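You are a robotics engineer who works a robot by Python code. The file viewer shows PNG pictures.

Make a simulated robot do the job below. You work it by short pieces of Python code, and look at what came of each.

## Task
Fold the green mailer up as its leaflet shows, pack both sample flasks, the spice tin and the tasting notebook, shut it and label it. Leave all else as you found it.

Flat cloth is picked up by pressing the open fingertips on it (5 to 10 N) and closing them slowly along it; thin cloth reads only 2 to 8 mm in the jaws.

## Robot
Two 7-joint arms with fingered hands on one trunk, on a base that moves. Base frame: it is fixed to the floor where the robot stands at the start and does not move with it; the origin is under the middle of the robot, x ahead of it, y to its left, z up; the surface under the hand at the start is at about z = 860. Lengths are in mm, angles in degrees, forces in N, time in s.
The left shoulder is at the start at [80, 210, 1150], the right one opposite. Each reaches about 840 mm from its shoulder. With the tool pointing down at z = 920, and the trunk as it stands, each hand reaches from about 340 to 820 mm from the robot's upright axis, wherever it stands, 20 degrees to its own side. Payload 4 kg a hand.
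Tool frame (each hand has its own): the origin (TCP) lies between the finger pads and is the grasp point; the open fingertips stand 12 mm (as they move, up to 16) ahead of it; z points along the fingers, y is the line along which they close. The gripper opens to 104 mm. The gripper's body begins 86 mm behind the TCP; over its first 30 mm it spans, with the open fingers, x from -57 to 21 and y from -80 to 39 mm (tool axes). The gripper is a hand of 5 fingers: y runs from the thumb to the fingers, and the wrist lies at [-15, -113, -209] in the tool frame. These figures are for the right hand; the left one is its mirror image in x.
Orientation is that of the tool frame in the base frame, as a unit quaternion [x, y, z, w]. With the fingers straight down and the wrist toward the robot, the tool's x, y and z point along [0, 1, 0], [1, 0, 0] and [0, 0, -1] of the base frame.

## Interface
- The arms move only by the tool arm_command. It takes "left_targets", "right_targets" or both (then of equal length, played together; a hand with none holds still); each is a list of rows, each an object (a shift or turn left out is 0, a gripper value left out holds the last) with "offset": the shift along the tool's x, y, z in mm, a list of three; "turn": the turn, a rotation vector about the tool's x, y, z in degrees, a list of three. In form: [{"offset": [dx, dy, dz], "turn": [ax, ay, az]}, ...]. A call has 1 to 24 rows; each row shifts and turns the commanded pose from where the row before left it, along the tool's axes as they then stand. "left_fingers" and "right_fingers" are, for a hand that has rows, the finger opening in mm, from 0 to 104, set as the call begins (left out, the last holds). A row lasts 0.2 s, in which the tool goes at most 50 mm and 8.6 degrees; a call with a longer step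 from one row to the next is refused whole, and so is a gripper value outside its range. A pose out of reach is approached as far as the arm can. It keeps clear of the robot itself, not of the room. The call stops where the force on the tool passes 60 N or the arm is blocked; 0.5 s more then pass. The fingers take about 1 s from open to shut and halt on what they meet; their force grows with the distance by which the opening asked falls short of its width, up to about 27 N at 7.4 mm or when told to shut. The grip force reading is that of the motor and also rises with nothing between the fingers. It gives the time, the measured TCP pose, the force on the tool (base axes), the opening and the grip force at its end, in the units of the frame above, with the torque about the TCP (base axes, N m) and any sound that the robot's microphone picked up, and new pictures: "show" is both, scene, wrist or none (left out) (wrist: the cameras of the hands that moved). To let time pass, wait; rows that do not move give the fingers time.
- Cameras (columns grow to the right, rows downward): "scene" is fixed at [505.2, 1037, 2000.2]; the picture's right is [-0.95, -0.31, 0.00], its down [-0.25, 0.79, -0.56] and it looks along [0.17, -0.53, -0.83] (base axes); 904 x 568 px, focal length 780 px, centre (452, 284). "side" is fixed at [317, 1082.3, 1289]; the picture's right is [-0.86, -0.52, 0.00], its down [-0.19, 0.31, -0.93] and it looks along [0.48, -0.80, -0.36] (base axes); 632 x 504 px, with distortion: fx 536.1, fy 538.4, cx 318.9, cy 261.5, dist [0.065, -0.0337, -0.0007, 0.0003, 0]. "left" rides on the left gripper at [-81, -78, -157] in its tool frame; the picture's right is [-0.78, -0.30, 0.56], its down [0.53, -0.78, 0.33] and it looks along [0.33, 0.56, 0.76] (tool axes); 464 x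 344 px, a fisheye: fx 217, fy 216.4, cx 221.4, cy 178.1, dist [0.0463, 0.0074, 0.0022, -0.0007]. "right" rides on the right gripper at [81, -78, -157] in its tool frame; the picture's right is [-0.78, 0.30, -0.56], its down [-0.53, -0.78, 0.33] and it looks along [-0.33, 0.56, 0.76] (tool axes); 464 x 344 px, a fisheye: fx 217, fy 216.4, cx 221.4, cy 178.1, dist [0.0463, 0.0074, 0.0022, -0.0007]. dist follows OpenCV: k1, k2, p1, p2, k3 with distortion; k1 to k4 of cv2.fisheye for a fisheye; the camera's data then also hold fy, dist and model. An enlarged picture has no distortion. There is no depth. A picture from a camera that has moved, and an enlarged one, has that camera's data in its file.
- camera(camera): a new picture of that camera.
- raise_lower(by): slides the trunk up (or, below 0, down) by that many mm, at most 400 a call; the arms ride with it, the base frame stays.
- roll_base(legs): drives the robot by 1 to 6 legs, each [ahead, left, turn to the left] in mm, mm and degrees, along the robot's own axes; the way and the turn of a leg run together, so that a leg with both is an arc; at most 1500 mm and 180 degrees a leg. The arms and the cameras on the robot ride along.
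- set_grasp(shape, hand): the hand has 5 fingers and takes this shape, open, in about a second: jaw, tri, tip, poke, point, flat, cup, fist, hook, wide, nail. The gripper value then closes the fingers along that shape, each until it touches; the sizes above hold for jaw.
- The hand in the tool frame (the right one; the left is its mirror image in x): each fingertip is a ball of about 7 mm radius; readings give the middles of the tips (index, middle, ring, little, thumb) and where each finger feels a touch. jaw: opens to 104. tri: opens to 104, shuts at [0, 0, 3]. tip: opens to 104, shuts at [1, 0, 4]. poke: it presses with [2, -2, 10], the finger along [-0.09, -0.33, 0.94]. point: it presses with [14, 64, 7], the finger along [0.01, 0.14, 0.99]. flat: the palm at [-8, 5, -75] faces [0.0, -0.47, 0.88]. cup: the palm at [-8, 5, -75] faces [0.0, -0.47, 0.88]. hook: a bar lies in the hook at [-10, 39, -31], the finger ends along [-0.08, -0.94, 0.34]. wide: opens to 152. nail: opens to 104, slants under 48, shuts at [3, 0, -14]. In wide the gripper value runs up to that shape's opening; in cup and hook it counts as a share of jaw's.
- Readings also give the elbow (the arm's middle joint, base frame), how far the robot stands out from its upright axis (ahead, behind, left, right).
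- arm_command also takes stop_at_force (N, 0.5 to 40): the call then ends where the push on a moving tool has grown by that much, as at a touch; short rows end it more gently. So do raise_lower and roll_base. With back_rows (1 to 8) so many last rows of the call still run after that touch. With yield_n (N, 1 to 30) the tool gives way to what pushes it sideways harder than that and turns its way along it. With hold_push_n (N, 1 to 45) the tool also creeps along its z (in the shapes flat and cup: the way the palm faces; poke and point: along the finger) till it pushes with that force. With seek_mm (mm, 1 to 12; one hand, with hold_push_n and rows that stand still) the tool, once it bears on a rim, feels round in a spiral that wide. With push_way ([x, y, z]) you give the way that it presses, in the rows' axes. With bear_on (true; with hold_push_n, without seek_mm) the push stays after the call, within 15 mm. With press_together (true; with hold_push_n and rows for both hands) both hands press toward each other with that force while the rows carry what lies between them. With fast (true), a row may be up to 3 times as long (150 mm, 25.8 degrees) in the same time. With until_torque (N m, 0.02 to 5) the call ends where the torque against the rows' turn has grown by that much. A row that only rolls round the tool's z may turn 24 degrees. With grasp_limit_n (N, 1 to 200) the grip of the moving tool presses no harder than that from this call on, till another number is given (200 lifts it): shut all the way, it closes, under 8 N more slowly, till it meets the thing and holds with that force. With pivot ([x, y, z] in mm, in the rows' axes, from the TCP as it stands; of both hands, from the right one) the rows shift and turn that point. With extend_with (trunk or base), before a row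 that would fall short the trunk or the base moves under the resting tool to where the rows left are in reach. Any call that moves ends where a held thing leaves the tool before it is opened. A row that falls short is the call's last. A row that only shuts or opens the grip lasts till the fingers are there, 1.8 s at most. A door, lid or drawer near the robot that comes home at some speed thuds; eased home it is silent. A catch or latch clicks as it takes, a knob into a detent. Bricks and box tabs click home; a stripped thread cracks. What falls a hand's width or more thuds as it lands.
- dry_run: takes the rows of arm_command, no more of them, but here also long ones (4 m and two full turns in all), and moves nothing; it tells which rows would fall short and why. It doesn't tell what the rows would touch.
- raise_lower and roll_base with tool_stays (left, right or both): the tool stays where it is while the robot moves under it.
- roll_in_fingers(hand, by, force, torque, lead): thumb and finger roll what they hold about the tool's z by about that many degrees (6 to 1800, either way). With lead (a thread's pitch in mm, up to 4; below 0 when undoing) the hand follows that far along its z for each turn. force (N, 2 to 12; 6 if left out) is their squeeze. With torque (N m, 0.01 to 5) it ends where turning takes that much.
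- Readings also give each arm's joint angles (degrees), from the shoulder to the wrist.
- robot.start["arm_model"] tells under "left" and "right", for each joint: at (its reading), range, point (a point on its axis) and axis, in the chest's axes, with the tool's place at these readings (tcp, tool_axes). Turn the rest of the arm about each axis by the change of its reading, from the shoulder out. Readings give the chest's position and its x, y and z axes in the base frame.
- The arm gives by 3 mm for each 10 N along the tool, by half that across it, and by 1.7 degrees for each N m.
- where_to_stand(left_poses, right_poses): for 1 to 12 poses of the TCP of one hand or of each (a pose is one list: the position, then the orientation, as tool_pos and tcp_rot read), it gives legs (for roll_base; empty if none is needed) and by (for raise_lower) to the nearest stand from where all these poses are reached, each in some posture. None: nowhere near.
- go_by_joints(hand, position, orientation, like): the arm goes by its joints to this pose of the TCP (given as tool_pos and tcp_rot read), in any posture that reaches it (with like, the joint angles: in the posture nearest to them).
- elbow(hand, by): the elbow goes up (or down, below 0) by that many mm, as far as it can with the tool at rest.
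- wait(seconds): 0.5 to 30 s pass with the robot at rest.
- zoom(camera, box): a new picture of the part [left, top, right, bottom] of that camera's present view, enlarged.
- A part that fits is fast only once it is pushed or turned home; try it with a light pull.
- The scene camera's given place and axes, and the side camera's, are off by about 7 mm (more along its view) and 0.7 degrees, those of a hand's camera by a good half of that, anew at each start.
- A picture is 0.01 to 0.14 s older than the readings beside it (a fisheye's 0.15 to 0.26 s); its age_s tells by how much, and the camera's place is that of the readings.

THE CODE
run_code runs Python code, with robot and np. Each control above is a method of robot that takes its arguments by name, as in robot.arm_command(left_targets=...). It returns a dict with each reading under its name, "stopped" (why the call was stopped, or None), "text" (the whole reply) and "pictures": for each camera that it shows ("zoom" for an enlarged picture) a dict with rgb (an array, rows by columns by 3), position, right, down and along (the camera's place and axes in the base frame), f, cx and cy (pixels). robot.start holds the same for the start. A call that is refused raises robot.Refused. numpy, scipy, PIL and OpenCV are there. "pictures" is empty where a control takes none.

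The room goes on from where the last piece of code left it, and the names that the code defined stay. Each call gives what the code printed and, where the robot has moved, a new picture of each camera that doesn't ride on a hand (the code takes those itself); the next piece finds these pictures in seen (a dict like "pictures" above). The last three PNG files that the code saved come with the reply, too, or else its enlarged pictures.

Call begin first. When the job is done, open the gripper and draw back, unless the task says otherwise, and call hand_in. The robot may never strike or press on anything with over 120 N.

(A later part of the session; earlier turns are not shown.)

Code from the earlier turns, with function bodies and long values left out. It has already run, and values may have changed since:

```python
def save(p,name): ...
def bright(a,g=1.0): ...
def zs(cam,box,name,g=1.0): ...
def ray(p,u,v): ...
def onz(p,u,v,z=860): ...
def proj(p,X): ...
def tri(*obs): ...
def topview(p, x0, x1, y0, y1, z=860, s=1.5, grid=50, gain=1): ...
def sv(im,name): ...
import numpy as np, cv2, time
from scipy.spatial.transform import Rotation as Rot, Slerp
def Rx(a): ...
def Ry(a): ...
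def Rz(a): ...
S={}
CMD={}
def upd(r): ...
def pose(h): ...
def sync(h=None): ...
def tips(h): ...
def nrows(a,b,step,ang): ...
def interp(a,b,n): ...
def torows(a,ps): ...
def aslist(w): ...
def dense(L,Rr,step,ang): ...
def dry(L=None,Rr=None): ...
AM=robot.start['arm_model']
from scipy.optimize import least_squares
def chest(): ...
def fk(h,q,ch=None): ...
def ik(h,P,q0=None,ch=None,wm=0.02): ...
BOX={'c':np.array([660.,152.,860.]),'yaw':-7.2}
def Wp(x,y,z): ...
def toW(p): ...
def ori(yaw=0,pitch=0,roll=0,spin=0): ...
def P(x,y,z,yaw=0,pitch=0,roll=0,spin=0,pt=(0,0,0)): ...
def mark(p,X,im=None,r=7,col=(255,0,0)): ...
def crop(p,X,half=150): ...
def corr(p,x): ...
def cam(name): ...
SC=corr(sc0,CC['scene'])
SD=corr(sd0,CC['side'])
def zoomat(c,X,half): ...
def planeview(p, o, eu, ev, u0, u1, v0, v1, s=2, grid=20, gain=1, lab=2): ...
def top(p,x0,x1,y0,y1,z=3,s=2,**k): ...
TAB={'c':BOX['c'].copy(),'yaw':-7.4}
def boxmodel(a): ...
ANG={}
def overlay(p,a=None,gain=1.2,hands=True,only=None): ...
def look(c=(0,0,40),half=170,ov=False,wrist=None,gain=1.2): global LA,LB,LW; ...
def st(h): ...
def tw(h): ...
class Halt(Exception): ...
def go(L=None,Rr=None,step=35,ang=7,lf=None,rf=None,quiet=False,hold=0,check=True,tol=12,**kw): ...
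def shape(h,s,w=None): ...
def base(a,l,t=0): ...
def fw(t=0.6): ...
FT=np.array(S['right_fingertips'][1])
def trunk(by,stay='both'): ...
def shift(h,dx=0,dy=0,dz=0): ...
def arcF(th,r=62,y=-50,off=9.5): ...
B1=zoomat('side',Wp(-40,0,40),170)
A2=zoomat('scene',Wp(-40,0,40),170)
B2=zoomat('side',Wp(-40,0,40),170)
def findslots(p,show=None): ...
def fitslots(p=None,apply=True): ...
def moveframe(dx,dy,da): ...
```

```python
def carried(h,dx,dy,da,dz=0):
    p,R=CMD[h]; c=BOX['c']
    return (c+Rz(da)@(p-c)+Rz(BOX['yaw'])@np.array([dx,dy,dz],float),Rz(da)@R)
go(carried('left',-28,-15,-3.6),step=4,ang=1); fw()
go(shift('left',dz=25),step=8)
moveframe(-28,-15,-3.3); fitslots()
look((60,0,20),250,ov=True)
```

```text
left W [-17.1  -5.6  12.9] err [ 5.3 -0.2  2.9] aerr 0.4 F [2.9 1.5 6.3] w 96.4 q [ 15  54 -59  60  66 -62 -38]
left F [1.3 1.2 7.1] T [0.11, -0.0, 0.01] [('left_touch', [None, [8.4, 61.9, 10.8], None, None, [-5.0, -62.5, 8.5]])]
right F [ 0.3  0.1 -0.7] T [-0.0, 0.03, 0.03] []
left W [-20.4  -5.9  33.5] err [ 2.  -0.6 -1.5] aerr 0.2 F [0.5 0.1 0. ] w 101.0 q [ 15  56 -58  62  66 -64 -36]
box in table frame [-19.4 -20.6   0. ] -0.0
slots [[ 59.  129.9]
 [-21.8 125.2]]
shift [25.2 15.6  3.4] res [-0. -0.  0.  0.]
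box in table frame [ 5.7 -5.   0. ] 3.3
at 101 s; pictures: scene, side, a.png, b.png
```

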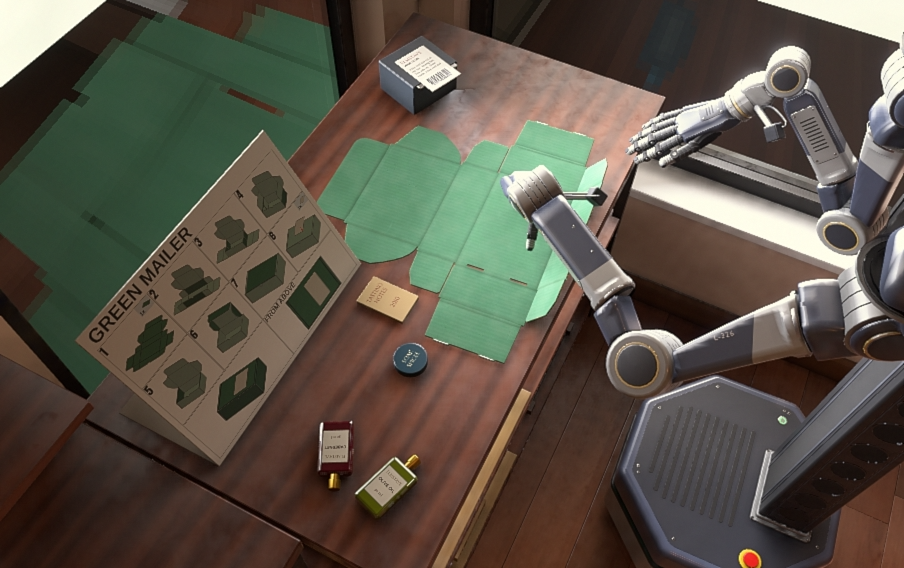

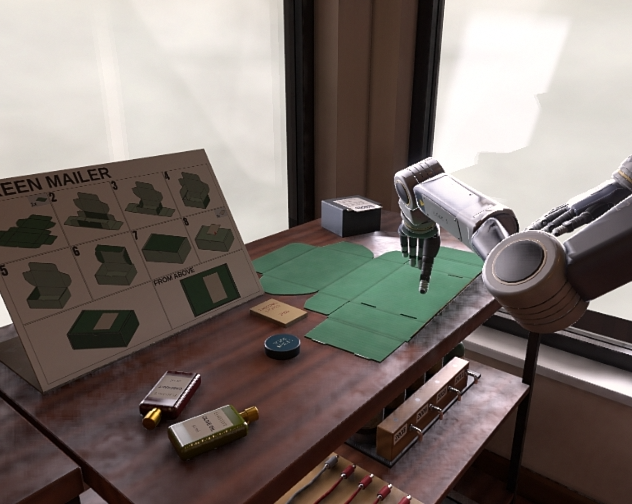

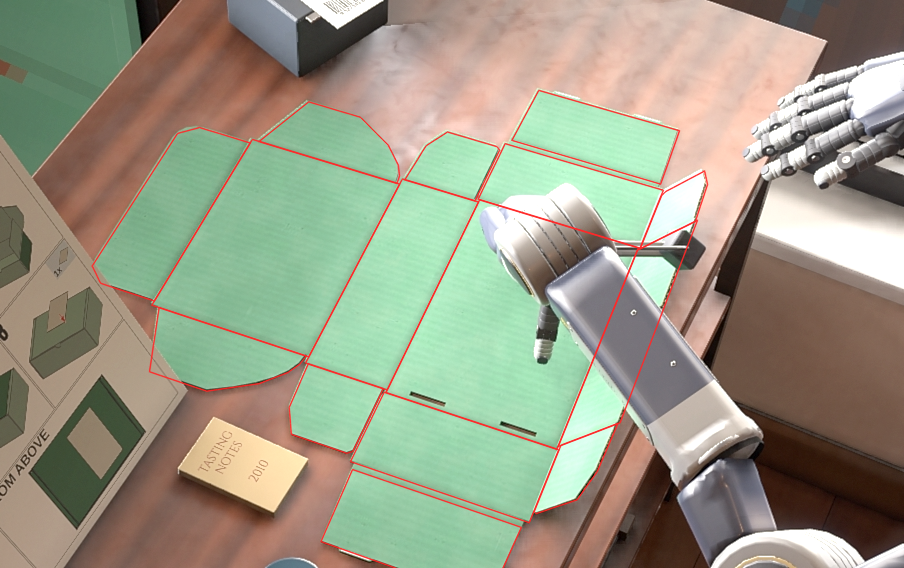

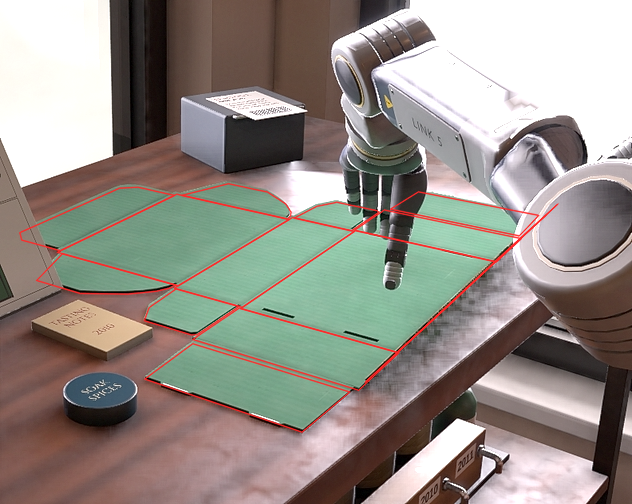

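```python
def toT(p): return (np.array(p)-TAB['c'])@Rz(TAB['yaw'])
# table corner, sill
print('table corner',toT(onz(SC,665,97,859.5)),toT(onz(SC,415,14,859.5)))
for z in (0,300,450,550,650): print(z,toT(onz(SC,640,158,z)),toT(onz(SC,760,205,z)),toT(onz(SC,800,290,z)), toT(onz(SD,545,340,z)),toT(onz(SD,632,378,z)))
def chestat(x,y,hd,z): # table frame
    return (TAB['c']*[1,1,0]+Rz(TAB['yaw'])@np.array([x,y,0.])+[0,0,z], Rz(TAB['yaw']+hd))
def evalstand(ch,Ls,Rs,v=False):
    res=[]
    for h,ps in(('left',Ls),('right',Rs)):
        q=np.array([30,30,-40,90,40,-70,-20] if h=='left' else [-30,30,40,90,20,-70,-20.]); rg=np.array(AM[h]['range'])
        for p in ps:
            q,e=ik(h,p,q,ch); mg=np.minimum(q-rg[:,0],rg[:,1]-q).min(); el=fk(h,q,ch)[2][3]
            res.append((e,mg))
            if v: print(h,'e %.1f mg %.0f'%(e,mg),q.round(),'elbow T',toT(el),'elbow chest',(el-ch[0])@ch[1])
    res=np.array(res); return res[:,0].max(),res[:,1].min()
PT=np.array([13.5,63.5,0.])
def arcB(th,r,y,off=9.5):
    t=np.radians(th); return (76.5+r*np.cos(t)+off*np.sin(t), y, 1.5+r*np.sin(t)-off*np.cos(t))
Ls=[P(*arcF(53,50,40,0),0,37),P(*arcF(18,50,40,0),0,72),P(-28,-30,12,-20,0)]
Rs=[P(235,-230,35,85,35,pt=PT),P(235,-140,35,85,35,pt=PT),P(*arcB(60,88,-95),90,35,pt=PT),P(*arcB(120,88,-95),95,35,pt=PT)]
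for st_ in [(-520,-100,25,1200),(-480,-100,25,1200),(-520,-100,35,1250),(-500,-50,20,1250)]:
    print(st_,evalstand(chestat(*st_),Ls,Rs,True))
```

```text
table corner [-141.3 -465.6    0. ] [ 454.5 -481.     0. ]
0 [  -68.8 -1128.3  -859.5] [ -494.3 -1097.9  -859.5] [-682.2 -811.8 -859.5] [  119.6 -1624.3  -859.5] [ -265.2 -1512.7  -859.5]
300 [ -95.7 -830.6 -559.5] [-457.3 -804.8 -559.5] [-617.  -561.6 -559.5] [  -10.9 -1044.   -559.5] [-306.3 -958.3 -559.5]
450 [-109.2 -681.7 -409.5] [-438.9 -658.2 -409.5] [-584.5 -436.5 -409.5] [ -76.1 -753.9 -409.5] [-326.9 -681.1 -409.5]
550 [-118.1 -582.5 -309.5] [-426.6 -560.5 -309.5] [-562.8 -353.  -309.5] [-119.5 -560.5 -309.5] [-340.6 -496.4 -309.5]
650 [-127.1 -483.2 -209.5] [-414.3 -462.8 -209.5] [-541.1 -269.6 -209.5] [-163.  -367.1 -209.5] [-354.3 -311.6 -209.5]
left e 0.0 mg 37 [ 10. -10. -52. 110. -38. -35.  31.] elbow T [-597.9   98.6   47.4] elbow chest [  13.3  213.  -293.1]
left e 0.0 mg 42 [ 22. -24. -45.  84. -10.  42.  -8.] elbow T [-639.    33.7   72. ] elbow chest [ -51.4  171.4 -268.5]
left e 0.0 mg 48 [ -3.  54. -68.  77.  32. -67.  30.] elbow T [-322.8  228.2  160.1] elbow chest [ 317.4  214.1 -180.4]
right e 67.4 mg 0 [  44.   71.  117.    2.  -50.  -83. -118.] elbow T [ -82.9 -335.3  252.6] elbow chest [ 296.7 -398.   -87.9]
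right e 50.9 mg 0 [  36.   70.  120.    2.  -50.  -80. -115.] elbow T [ -76.5 -297.6  248.7] elbow chest [ 318.5 -366.5  -91.8]
right e 0.0 mg 11 [  26.   72.  100.   18.  -30. -104. -117.] elbow T [ -74.  -243.1  249.7] elbow chest [ 343.7 -318.2  -90.8]
right e 0.0 mg 1 [  14.   83.  126.   51.  -62. -114. -140.] elbow T [ -69.1 -187.9  316.9] elbow chest [ 371.5 -270.3  -23.6]
(-520, -100, 25, 1200) (np.float64(67.39984094408968), np.float64(4.440892098500626e-16))
left e 0.0 mg 31 [ 13. -24. -49. 116. -36. -27.  19.] elbow T [-611.9   52.6   71.6] elbow chest [ -55.1  194.1 -268.9]
left e 0.0 mg 39 [  6. -27. -33.  88.  -3.  45. -12.] elbow T [-634.3   53.3   82.1] elbow chest [ -75.   204.2 -258.4]
left e 0.0 mg 46 [  3.  55. -77.  87.  32. -69.  38.] elbow T [-293.3  252.7  164.2] elbow chest [ 318.3  240.8 -176.3]
right e 46.7 mg 0 [  45.   70.  118.    2.  -52.  -89. -118.] elbow T [ -46.2 -341.9  248.4] elbow chest [ 291.  -402.6  -92.1]
right e 29.4 mg 0 [  37.   69.  113.    2.  -44.  -87. -116.] elbow T [ -39.6 -300.9  241. ] elbow chest [ 314.2 -368.2  -99.5]
right e 0.0 mg 3 [  16.   75.  112.   40.  -41. -112. -128.] elbow T [ -34.8 -194.1  272.1] elbow chest [ 363.7 -273.5  -68.4]
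right e 0.0 mg 1 [  12.   88.  132.   64.  -71. -114. -149.] elbow T [ -31.2 -176.7  342. ] elbow chest [ 374.4 -259.2    1.5]
(-480, -100, 25, 1200) (np.float64(46.713516760614546), np.float64(4.440892098500626e-16))
left e 0.0 mg 50 [  8.  -3. -59.  97. -43. -29.  43.] elbow T [-605.8  111.1   92. ] elbow chest [  50.8  222.1 -298.5]
left e 0.0 mg 58 [ 11.  -8. -57.  66.  14.  49. -20.] elbow T [-623.    90.4   95.2] elbow chest [  24.9  215.  -295.3]
left e 0.0 mg 55 [-24.  46. -47.  62.  23. -60.  16.] elbow T [-376.   168.5  173.1] elbow chest [ 272.   137.3 -217.4]
right e 71.2 mg 0 [  57.   67.  121.    2.  -57.  -83. -123.] elbow T [ -68.5 -318.7  283.9] elbow chest [ 244.4 -438.1 -106.6]
right e 52.7 mg 0 [  49.   66.  121.    2.  -52.  -81. -121.] elbow T [ -61.4 -281.1  277.1] elbow chest [ 271.8 -411.4 -113.4]
right e 0.0 mg 11 [  40.   67.  106.   16.  -37. -104. -124.] elbow T [ -55.9 -234.7  278.8] elbow chest [ 302.9 -376.5 -111.7]
right e 0.0 mg 1 [  29.   78.  128.   50.  -66. -114. -147.] elbow T [ -42.6 -182.6  338.1] elbow chest [ 343.7 -341.5  -52.4]
(-520, -100, 35, 1250) (np.float64(71.2140908279332), np.float64(4.440892098500626e-16))
left e 0.0 mg 43 [  2. -16. -48. 104. -67. -33.  58.] elbow T [-593.8  150.8  106.8] elbow chest [ -19.5  220.8 -283.7]
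left e 0.0 mg 29 [ -46.  -10.  -14.   71. -135.  -64.  137.] elbow T [-560.5  208.9   99.3] elbow chest [  31.7  264.  -291.2]
left e 0.0 mg 45 [-37.  29.  -9.  78.  -2. -70.  10.] elbow T [-376.7  138.2  118.3] elbow chest [ 180.2  134.7 -272.2]
right e 82.5 mg 0 [  42.   68.  123.    2.  -58.  -80. -123.] elbow T [ -86.8 -311.6  287.1] elbow chest [ 298.8 -387.2 -103.4]
right e 63.9 mg 0 [  34.   66.  123.    2.  -55.  -78. -121.] elbow T [ -79.7 -275.2  280.9] elbow chest [ 317.9 -355.4 -109.6]
right e 4.7 mg 0 [  33.   66.   87.    2.  -20.  -97. -119.] elbow T [ -83.7 -263.8  267. ] elbow chest [ 318.1 -343.3 -123.5]
right e 0.0 mg 0 [  16.   74.  120.   42.  -56. -115. -140.] elbow T [ -66.1 -183.5  315.7] elbow chest [ 362.  -273.9  -74.8]
(-500, -50, 20, 1250) (np.float64(82.48221377567776), np.float64(4.440892098500626e-16))
at 101 s; pictures: none, as the robot has not moved
```

```python
BOXs=dict(BOX); BOX['c']=TAB['c']+Rz(TAB['yaw'])@np.array([-20,-20,0.]); BOX['yaw']=TAB['yaw']
Ls=[P(*arcF(53,50,40,0),0,37),P(*arcF(18,50,40,0),0,72),P(-28,-30,12,-20,0)]
Rs=[P(175,-200,35,75,35,pt=PT),P(168,-100,35,80,35,pt=PT),P(*arcB(60,88,-95),90,35,pt=PT),P(*arcB(120,88,-95),95,35,pt=PT)]
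for st_ in [(-480,-200,40,1200),(-480,-200,30,1150),(-480,-230,20,1200),(-490,-160,40,1150)]:
    print(st_,evalstand(chestat(*st_),Ls,Rs,True))
q=lambda p:[*map(float,p[0]),*map(float,Rot.from_matrix(p[1]).as_quat())]
print(robot.where_to_stand(left_poses=[q(p) for p in Ls],right_poses=[q(p) for p in Rs])['text'])
BOX.update(BOXs)
```

```text
left e 0.0 mg 33 [ 15. -14. -40. 114.  23. -34. -32.] elbow T [-616.4  -56.1   54.3] elbow chest [ -12.   197.9 -286.2]
left e 0.0 mg 48 [-27. -18.  -3.  87. -15.  41.  14.] elbow T [-661.5  -14.1   61.1] elbow chest [ -19.5  259.1 -279.4]
left e 0.0 mg 37 [-30.  33. -16.  83.  17. -78. -12.] elbow T [-411.5   40.    78.5] elbow chest [ 206.8  139.8 -262. ]
right e 0.0 mg 10 [  50.   32.   22.   62.   60. -105.  -93.] elbow T [-143.  -329.9   75.7] elbow chest [ 174.6 -316.2 -264.8]
right e 0.0 mg 23 [ 49.  28.   2.  66.  71. -92. -87.] elbow T [-162.8 -329.9   66. ] elbow chest [ 159.5 -303.4 -274.5]
right e 0.0 mg 19 [ 61.  31. -18.  69.  82. -96. -82.] elbow T [-155.3 -367.1   74.4] elbow chest [ 141.3 -336.7 -266.1]
right e 0.0 mg 16 [ 77.  22. -35.  87.  87. -99. -77.] elbow T [-212.7 -379.5   56.2] elbow chest [  89.4 -309.3 -284.3]
(-480, -200, 40, 1200) (np.float64(0.004147339142143651), np.float64(10.102975104446315))
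left e 0.0 mg 20 [ 19. -19. -36. 127.  16. -42. -27.] elbow T [-598.9  -57.4   12.1] elbow chest [ -31.7  183.  -278.4]
left e 0.0 mg 39 [-30. -27.   3. 102.  -4.  34.   6.] elbow T [-672.2   18.8   33.7] elbow chest [ -57.   285.6 -256.8]
left e 0.0 mg 24 [-30.  32.  -4.  95.  12. -91. -12.] elbow T [-376.7   22.    25.2] elbow chest [ 200.5  140.6 -265.3]
right e 0.0 mg 14 [  40.   35.   14.   66.   65. -101.  -83.] elbow T [-153.3 -365.8   32.9] elbow chest [ 200.  -307.  -257.6]
right e 0.0 mg 25 [ 35.  33.   1.  68.  71. -90. -78.] elbow T [-159.3 -355.6   28.8] elbow chest [ 199.9 -295.2 -261.7]
right e 0.0 mg 22 [ 45.  38. -17.  70.  83. -93. -74.] elbow T [-145.5 -393.6   41.5] elbow chest [ 192.9 -334.9 -249. ]
right e 0.0 mg 22 [ 62.  31. -38.  88.  91. -93. -68.] elbow T [-194.9 -427.1   23.8] elbow chest [ 133.4 -339.2 -266.7]
(-480, -200, 30, 1150) (np.float64(0.004376518483804588), np.float64(14.20436775351645))
left e 0.0 mg 23 [ 47. -34. -30. 124.  48. -47. -69.] elbow T [-557.8 -171.9  102. ] elbow chest [ -53.3   81.2 -238.5]
left e 0.0 mg 31 [  53.  -35.  -17.   93.  115.  -71. -132.] elbow T [-536.7 -184.2  104.7] elbow chest [ -37.6   62.4 -235.8]
left e 0.0 mg 37 [ 28.  32. -61. 101.  29. -78.   3.] elbow T [-390.8  115.    81.1] elbow chest [ 201.9  293.7 -259.4]
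right e 0.0 mg 25 [ 22.  36.  16.  55.  63. -90. -90.] elbow T [-174.9 -402.    85.8] elbow chest [ 227.9 -266.  -254.7]
right e 0.0 mg 38 [ 21.  37.  -5.  52.  75. -77. -87.] elbow T [-169.6 -405.3   89.2] elbow chest [ 231.7 -270.9 -251.3]
right e 0.0 mg 32 [ 27.  40. -19.  56.  83. -83. -83.] elbow T [-156.1 -430.2  100.1] elbow chest [ 235.8 -298.9 -240.4]
right e 0.0 mg 30 [ 38.  30. -33.  76.  87. -85. -76.] elbow T [-207.2 -454.6   73.1] elbow chest [ 179.6 -304.3 -267.4]
(-480, -230, 20, 1200) (np.float64(0.004696395598923483), np.float64(22.905319681821922))
left e 0.0 mg 28 [  7.  -6. -48. 119.  -3. -41.  -2.] elbow T [-605.8   27.4   -5.9] elbow chest [  31.7  217.9 -296.4]
left e 0.0 mg 47 [-23. -19. -14.  97.  -9.  30.   4.] elbow T [-675.8   21.7   13.2] elbow chest [ -25.5  258.6 -277.3]
left e 0.0 mg 32 [-29.  42. -26.  83.  20. -83.  -0.] elbow T [-383.2   93.8   55.4] elbow chest [ 244.9  125.8 -235.1]
right e 0.0 mg 9 [  64.   37.    6.   61.   70. -106.  -86.] elbow T [-141.4 -338.5   40.1] elbow chest [ 152.3 -360.8 -250.4]
right e 0.0 mg 19 [ 60.  34.  -8.  67.  77. -96. -81.] elbow T [-154.6 -324.9   29.5] elbow chest [ 150.9 -342.  -261. ]
right e 0.0 mg 18 [ 71.  39. -29.  70.  91. -97. -77.] elbow T [-147.6 -370.6   47. ] elbow chest [ 126.9 -381.4 -243.5]
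right e 0.0 mg 14 [  84.   31.  -40.   88.   96. -101.  -71.] elbow T [-200.7 -381.1   26.2] elbow chest [  79.5 -355.4 -264.3]
(-490, -160, 40, 1150) (np.float64(0.004169316812216865), np.float64(8.800499677829492))
legs: [[150.0, -75.0, 0.0], [0.0, 0.0, 15.0]]
by: -100.0
at 101 s; pictures: scene, side
```

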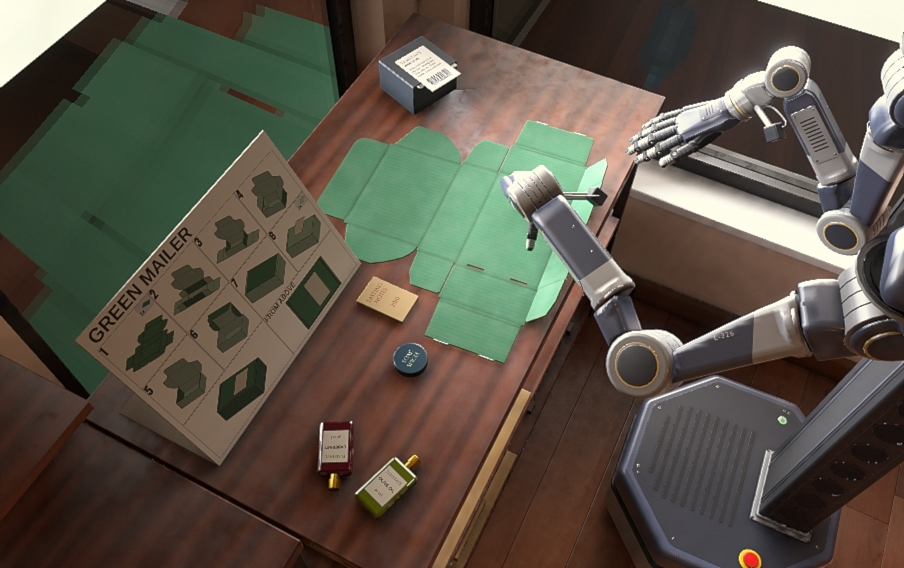

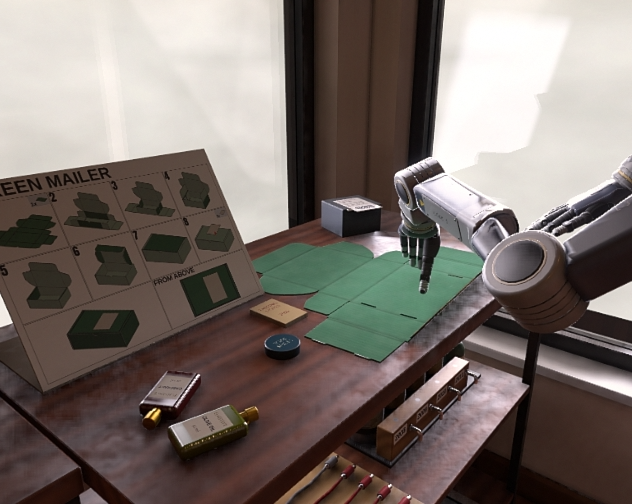

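```python
def st(h):
    p,R=pose(h); c=CMD[h]
    print(h,'W',toW(p),'err',(p-c[0])@Rz(BOX['yaw']),'ae %.1f'%np.degrees(Rot.from_matrix(c[1].T@R).magnitude()),'F',np.array(S[h+'_wrist_force'])@Rz(BOX['yaw']),'w',S[h+'_width'],'q',np.round(S[h+'_joint angles']).astype(int),'elb',toT(S[h+'_elbow']).round())
go([P(-20,0,130,-55,5),P(-110,40,160,-10,25),P(*arcF(53,125,40,0),0,37)],lf=45)
go(P(*arcF(53,52,40,0),0,37),step=12)
look((-80,20,30),110,ov=True,wrist='left')
```

```text
left W [-152.4   38.3  101. ] err [-0.7 -1.7 -0.3] ae 0.2 F [ 0.5 -0.3  0.2] w 45.1 q [  53   18 -113  116  -51  -76   66] elb [-473.  285.   89.]
left W [-106.1   37.3   43. ] err [ 1.7 -2.7 -0. ] ae 0.2 F [ 0.  -0.2  0.5] w 45.1 q [  52   18 -108  103  -52  -65   74] elb [-476.  282.   89.]
at 106 s; pictures: scene, side, a.png, b.png, c.png
```

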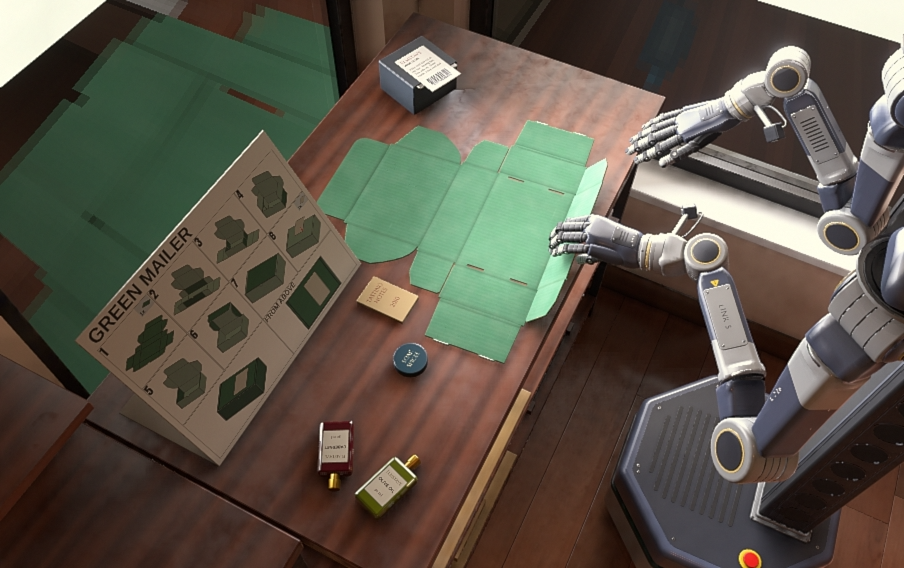

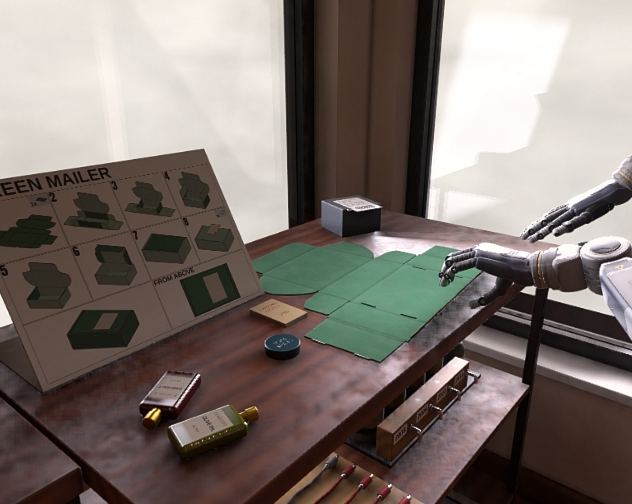

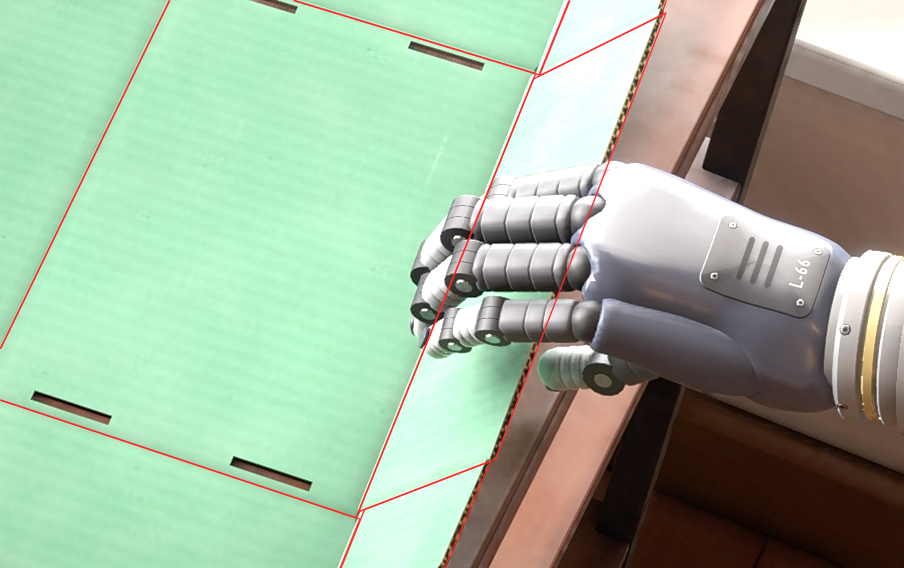

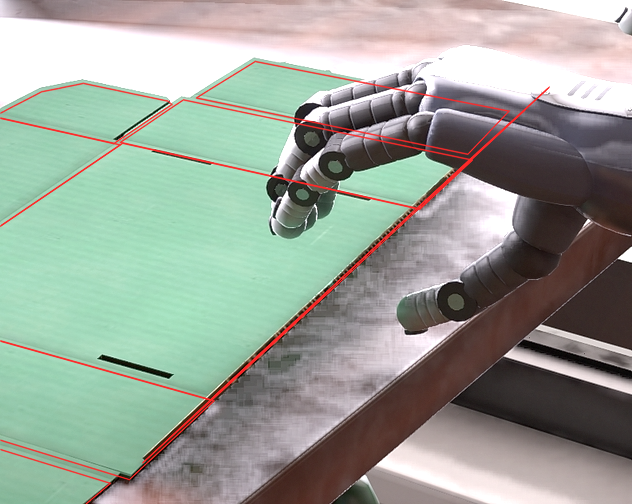

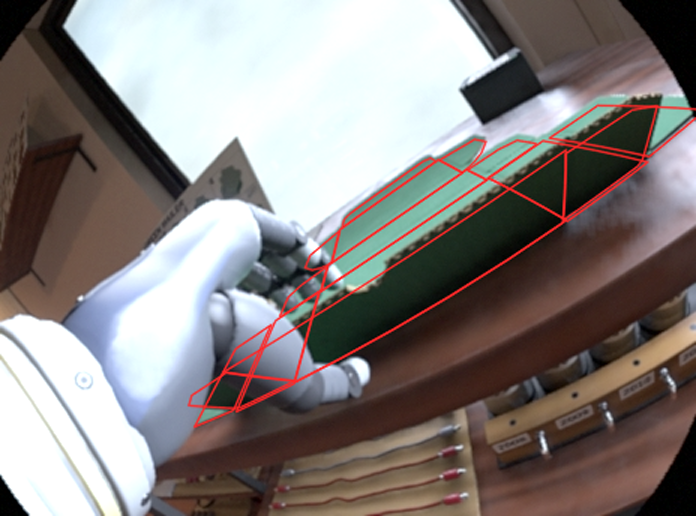

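```python
r=go(CMD['left'],lf=0,hold=6,grasp_limit_n=15,check=False); fw(); print(S['left_fingertips'],S['left_grasp_force'])
go(carried('left',-22,-14,-3.6),step=4,ang=1); fw()
moveframe(-22,-14,-3.3); fitslots()
look((60,0,20),250,ov=True)
sv(zoomat('side',Wp(-100,40,40),70)['rgb'],'c.png')
```

```text
left W [-106.1   37.4   43. ] err [ 1.7 -2.6 -0. ] ae 0.4 F [ 0.5 -0.1 -0.3] w 0.1 q [  52   18 -108  103  -51  -65   74] elb [-472.  284.   87.]
left F [ 0.1 -0.8 -0.2] T [0.07, -0.02, -0.09] [('left_touch', [[-5.8, -1.0, 4.0], [11.4, -0.6, 4.2], [27.0, -1.7, 0.3], [42.5, -2.3, -11.5], [0.0, -3.9, 3.1]])]
right F [0.8 0.7 0. ] T [0.02, 0.01, -0.03] []
[[-6.1, 4.0, 4.0], [11.1, 4.1, 3.7], [27.5, 4.3, 2.1], [42.9, 1.7, -11.8], [-1.9, -8.8, 2.6]] 14.8
left W [-125.7   29.1   43.1] err [ 1.3 -3.6  0.1] ae 0.4 F [ 0.3 -0.1  0.1] w 0.1 q [  55   21 -116  106  -50  -66   76] elb [-466.  304.   96.]
left F [-0.8 -0.1  0.5] T [0.05, -0.02, -0.03] [('left_touch', [[-5.0, 0.0, 5.0], [9.8, -0.9, 3.9], [26.4, -2.9, 0.0], [43.4, -4.4, -12.0], [0.7, -4.2, 3.4]])]
right F [-0.4 -0.8 -1. ] T [-0.0, 0.02, 0.03] []
box in table frame [-15.4 -20.3   0. ] 0.0
slots [[  54.5  -97.7]
 [  34.5  125.7]
 [ -26.1 -105.3]
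 [ -46.2  118.2]]
shift [ 4.2 10.2  5.1] res [ 0.1 -0.2 -0.1 -0.1  0.   0.1  0.   0.1]
box in table frame [-11.2 -10.    0. ] 5.2
at 112 s; pictures: scene, side, a.png, b.png, c.png
```

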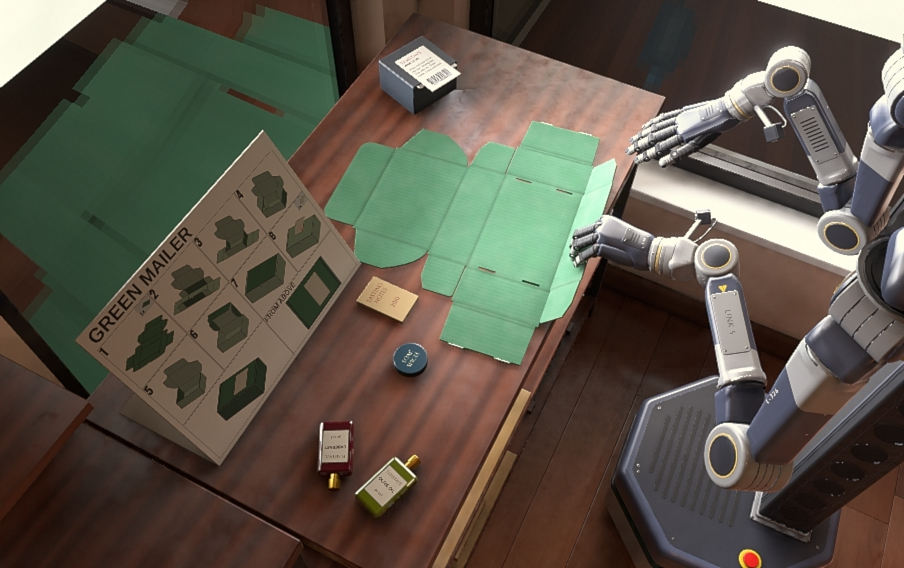

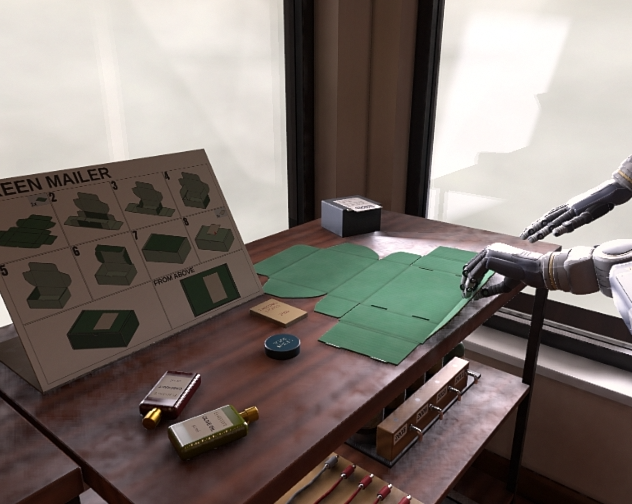

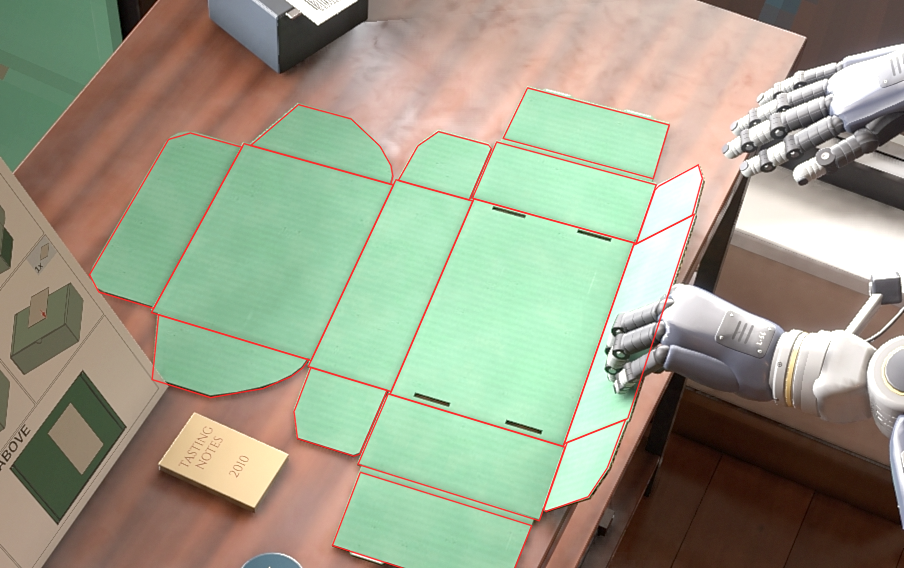

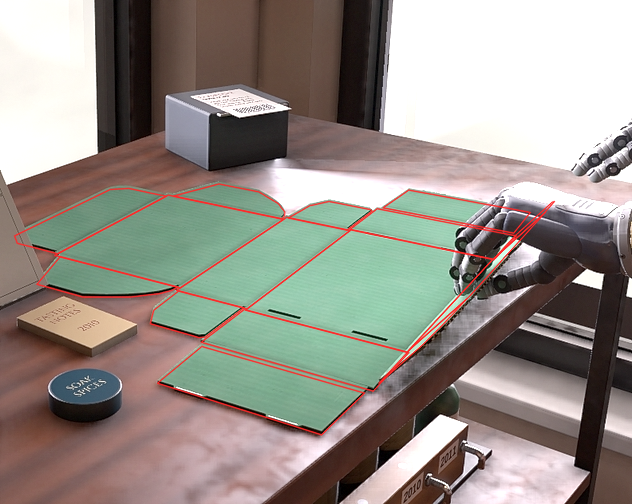

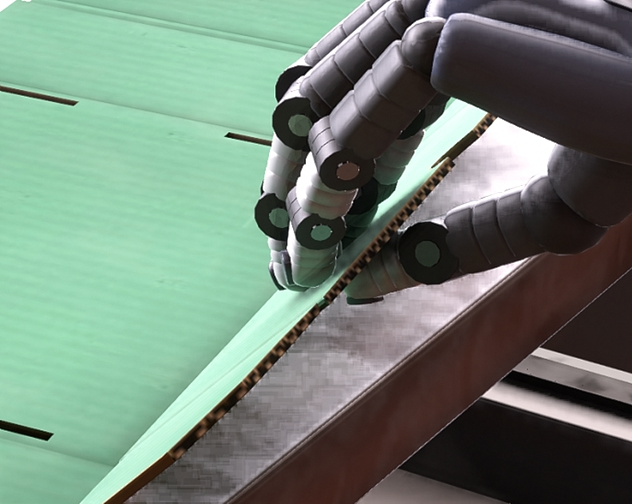

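```python
go(CMD['left'],lf=0,hold=2,grasp_limit_n=27,check=False)
go((CMD['left'][0],Rz(-6)@CMD['left'][1]),ang=1); fw(); print(S['left_fingertips'],S['left_grasp_force'])
fitslots()
```

```text
left W [-107.4   38.3   44.6] err [ 1.2 -1.9  1.6] ae 0.5 F [-0.2  0.2 -0.4] w 0.1 q [  56   22 -116  106  -50  -66   76] elb [-468.  302.   96.]
left W [-108.2   38.2   42.3] err [ 0.4 -2.1 -0.7] ae 0.7 F [0.2 1.2 1.5] w 0.1 q [  58   27 -120  108  -46  -61   77] elb [-454.  328.  110.]
left F [0.6 0.5 1.5] T [0.03, -0.05, 0.06] [('left_touch', [[-6.4, 1.1, 5.2], [10.0, -2.1, 3.8], [25.9, -3.8, -1.0], None, [-1.4, -3.0, 3.0]])]
right F [-0.1 -0.1 -0.3] T [0.02, 0.02, 0.02] []
[[-5.7, 5.7, 4.6], [10.1, 2.7, 4.5], [26.6, 0.6, -0.4], [42.4, -0.5, -11.6], [-2.1, -7.6, 3.2]] 26.8
slots [[  39.8  111.5]
 [  39.8 -112.7]
 [ -41.2  111.7]
 [ -41.3 -112.3]]
shift [-0.7 -0.5 -0. ] res [ 0.   0.2 -0.1 -0.   0.   0.1  0.  -0.3]
box in table frame [-11.9 -10.6   0. ] 5.1
at 115 s; pictures: scene, side, 190_zoom.png
```

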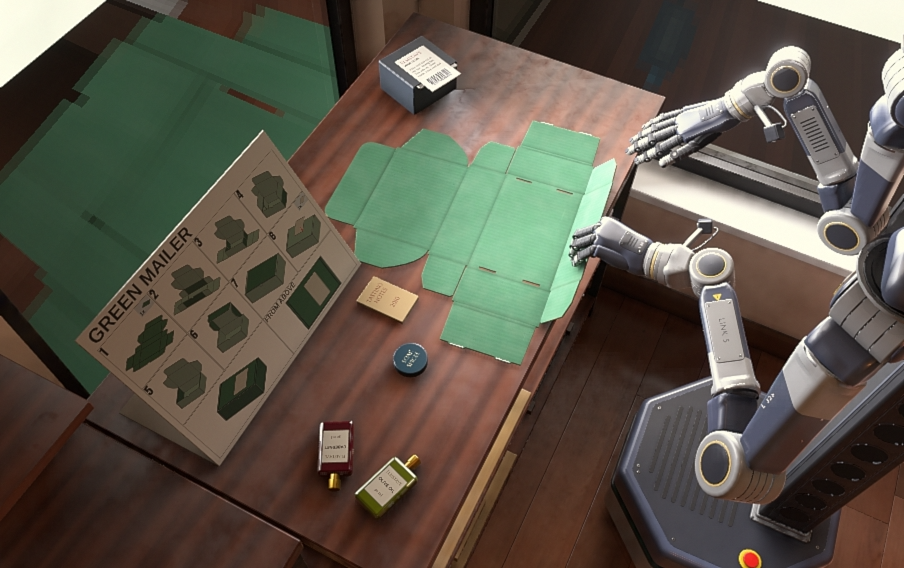

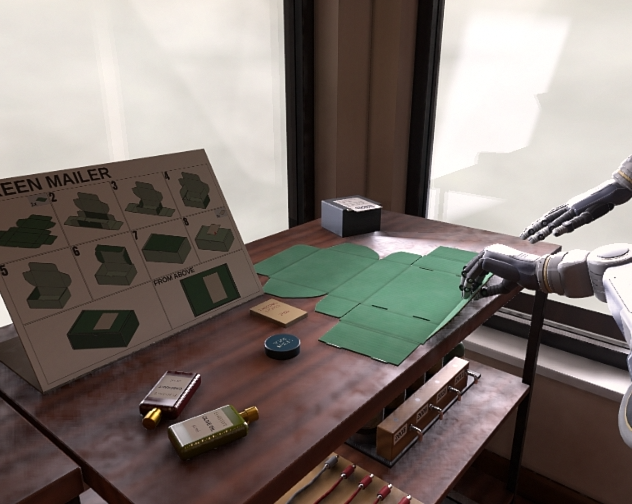

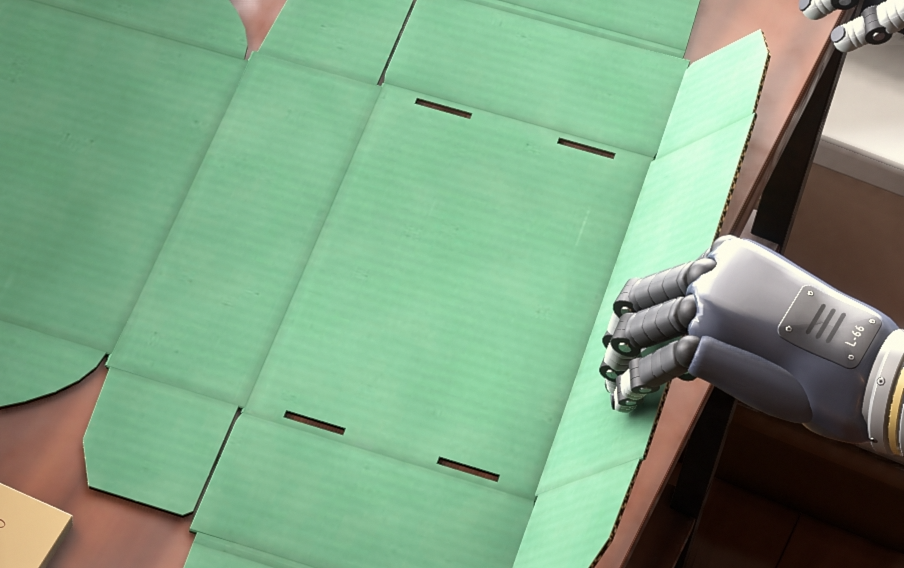

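```python
def about(ps,pt,ax,ang,d=(0,0,0)):
    c=Wp(*pt); Rm=Rot.from_rotvec(Rz(BOX['yaw'])@np.array(ax,float)*np.radians(ang)).as_matrix()
    return (c+Rm@(ps[0]-c)+Rz(BOX['yaw'])@np.array(d,float),Rm@ps[1])
G0=CMD['left']
go([about(G0,(-76.5,0,1.5),(0,1,0),-a) for a in (5,10,15,20,25,30)],ang=2.5); fw(); print(S['left_fingertips'])
look((100,0,40),260)
```

```text
left W [-124.4   38.7   23.7] err [ 0.1 -1.9  1.9] ae 0.4 F [0.5 1.5 2.4] w 0.1 q [  55   27 -136   84  -91  -76  113] elb [-446.  324.  109.]
left F [0.  1.5 3.1] T [-0.03, -0.06, 0.06] [('left_touch', [[-7.2, 2.6, 4.6], [11.4, -1.2, 4.2], [26.0, -4.0, 0.1], None, [0.5, -1.5, 3.1]])]
right F [-0.2  0.1 -0.1] T [0.0, -0.01, 0.0] []
[[-5.7, 5.7, 4.6], [10.5, 3.6, 3.7], [26.8, 1.7, -0.3], [42.4, -0.5, -11.6], [-1.3, -6.5, 2.1]]
at 118 s; pictures: scene, side, a.png, b.png
```

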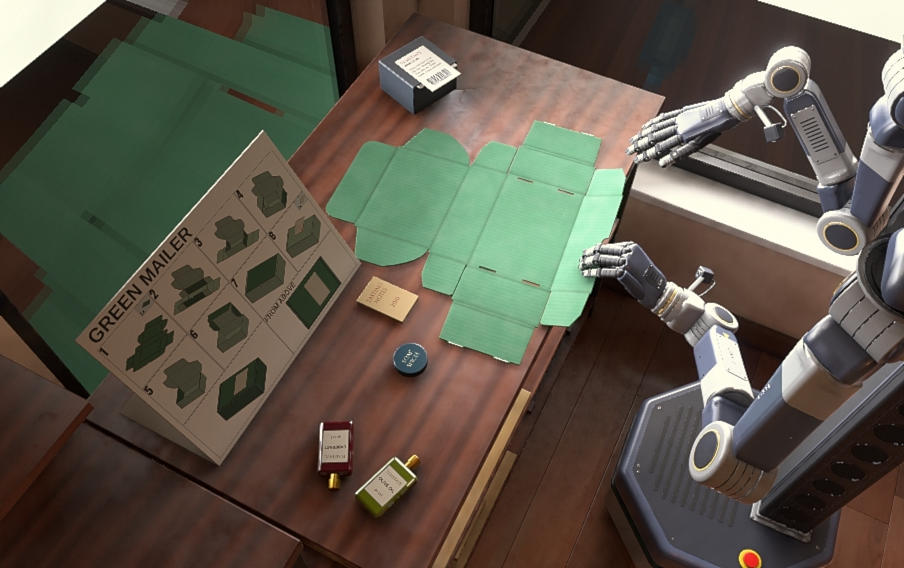

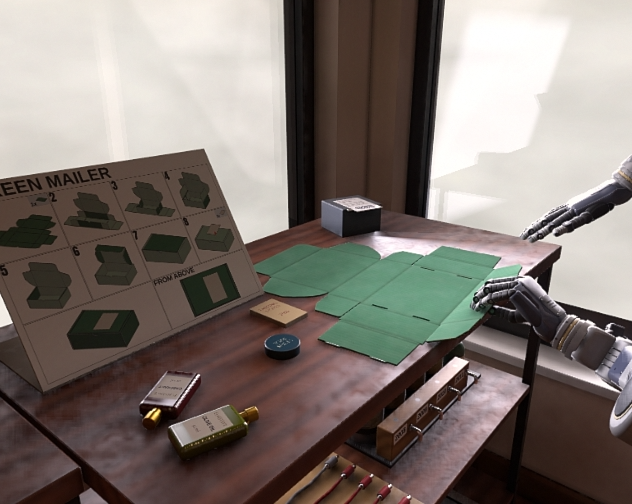

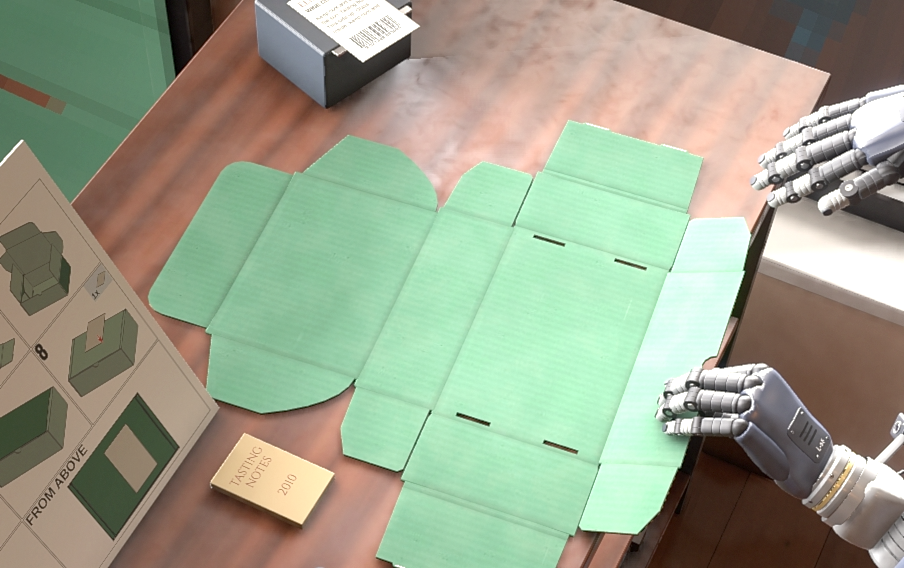

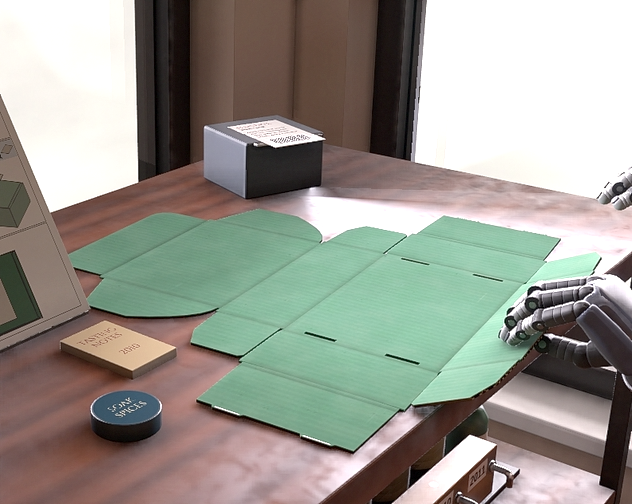

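```python
go([about(G0,(-76.5,0,1.5),(0,1,0),-a) for a in (20,10,0)],ang=3); fw()
go([about(G0,(200,0,1.5),(0,1,0),a) for a in (4,8,12,16,20)],ang=1.5); fw(); print(S['left_fingertips'])
look((100,0,60),260)
```

```text
left W [-107.2   39.7   43.4] err [ 0.7 -0.9  0.4] ae 0.4 F [0.1 0.3 0.1] w 0.1 q [  61   26 -121  108  -47  -60   76] elb [-463.  327.  108.]
left F [ 0.2 -0.2 -0.1] T [0.0, -0.11, -0.01] [('left_touch', [[-7.1, 1.1, 4.8], [12.0, -0.8, 4.5], [26.0, -3.7, 0.5], None, [0.0, -3.2, 2.2]])]
right F [-1.2  0.3  0.5] T [0.01, -0.02, 0.0] []
left W [-76.6  37.5 145.8] err [-1.4 -3.1 -0. ] ae 0.3 F [-0.1  1.  -0.7] w 0.1 q [ 24  41 -67 114   3 -86  50] elb [-355.  291.  142.]
left F [-0.7 -0.4 -0.3] T [0.03, -0.06, 0.05] [('left_touch', [[-6.0, 0.6, 5.0], [10.9, -0.5, 3.9], [27.0, -3.5, 1.1], None, [0.9, -2.5, 1.7]])]
right F [-0.1  0.3  0. ] T [0.01, -0.02, 0.02] []
[[-5.8, 3.9, 4.4], [10.5, 3.6, 3.7], [28.2, 2.8, -0.3], [42.4, -0.5, -11.6], [-0.6, -7.4, 3.4]]
at 126 s; pictures: scene, side, a.png, b.png
```

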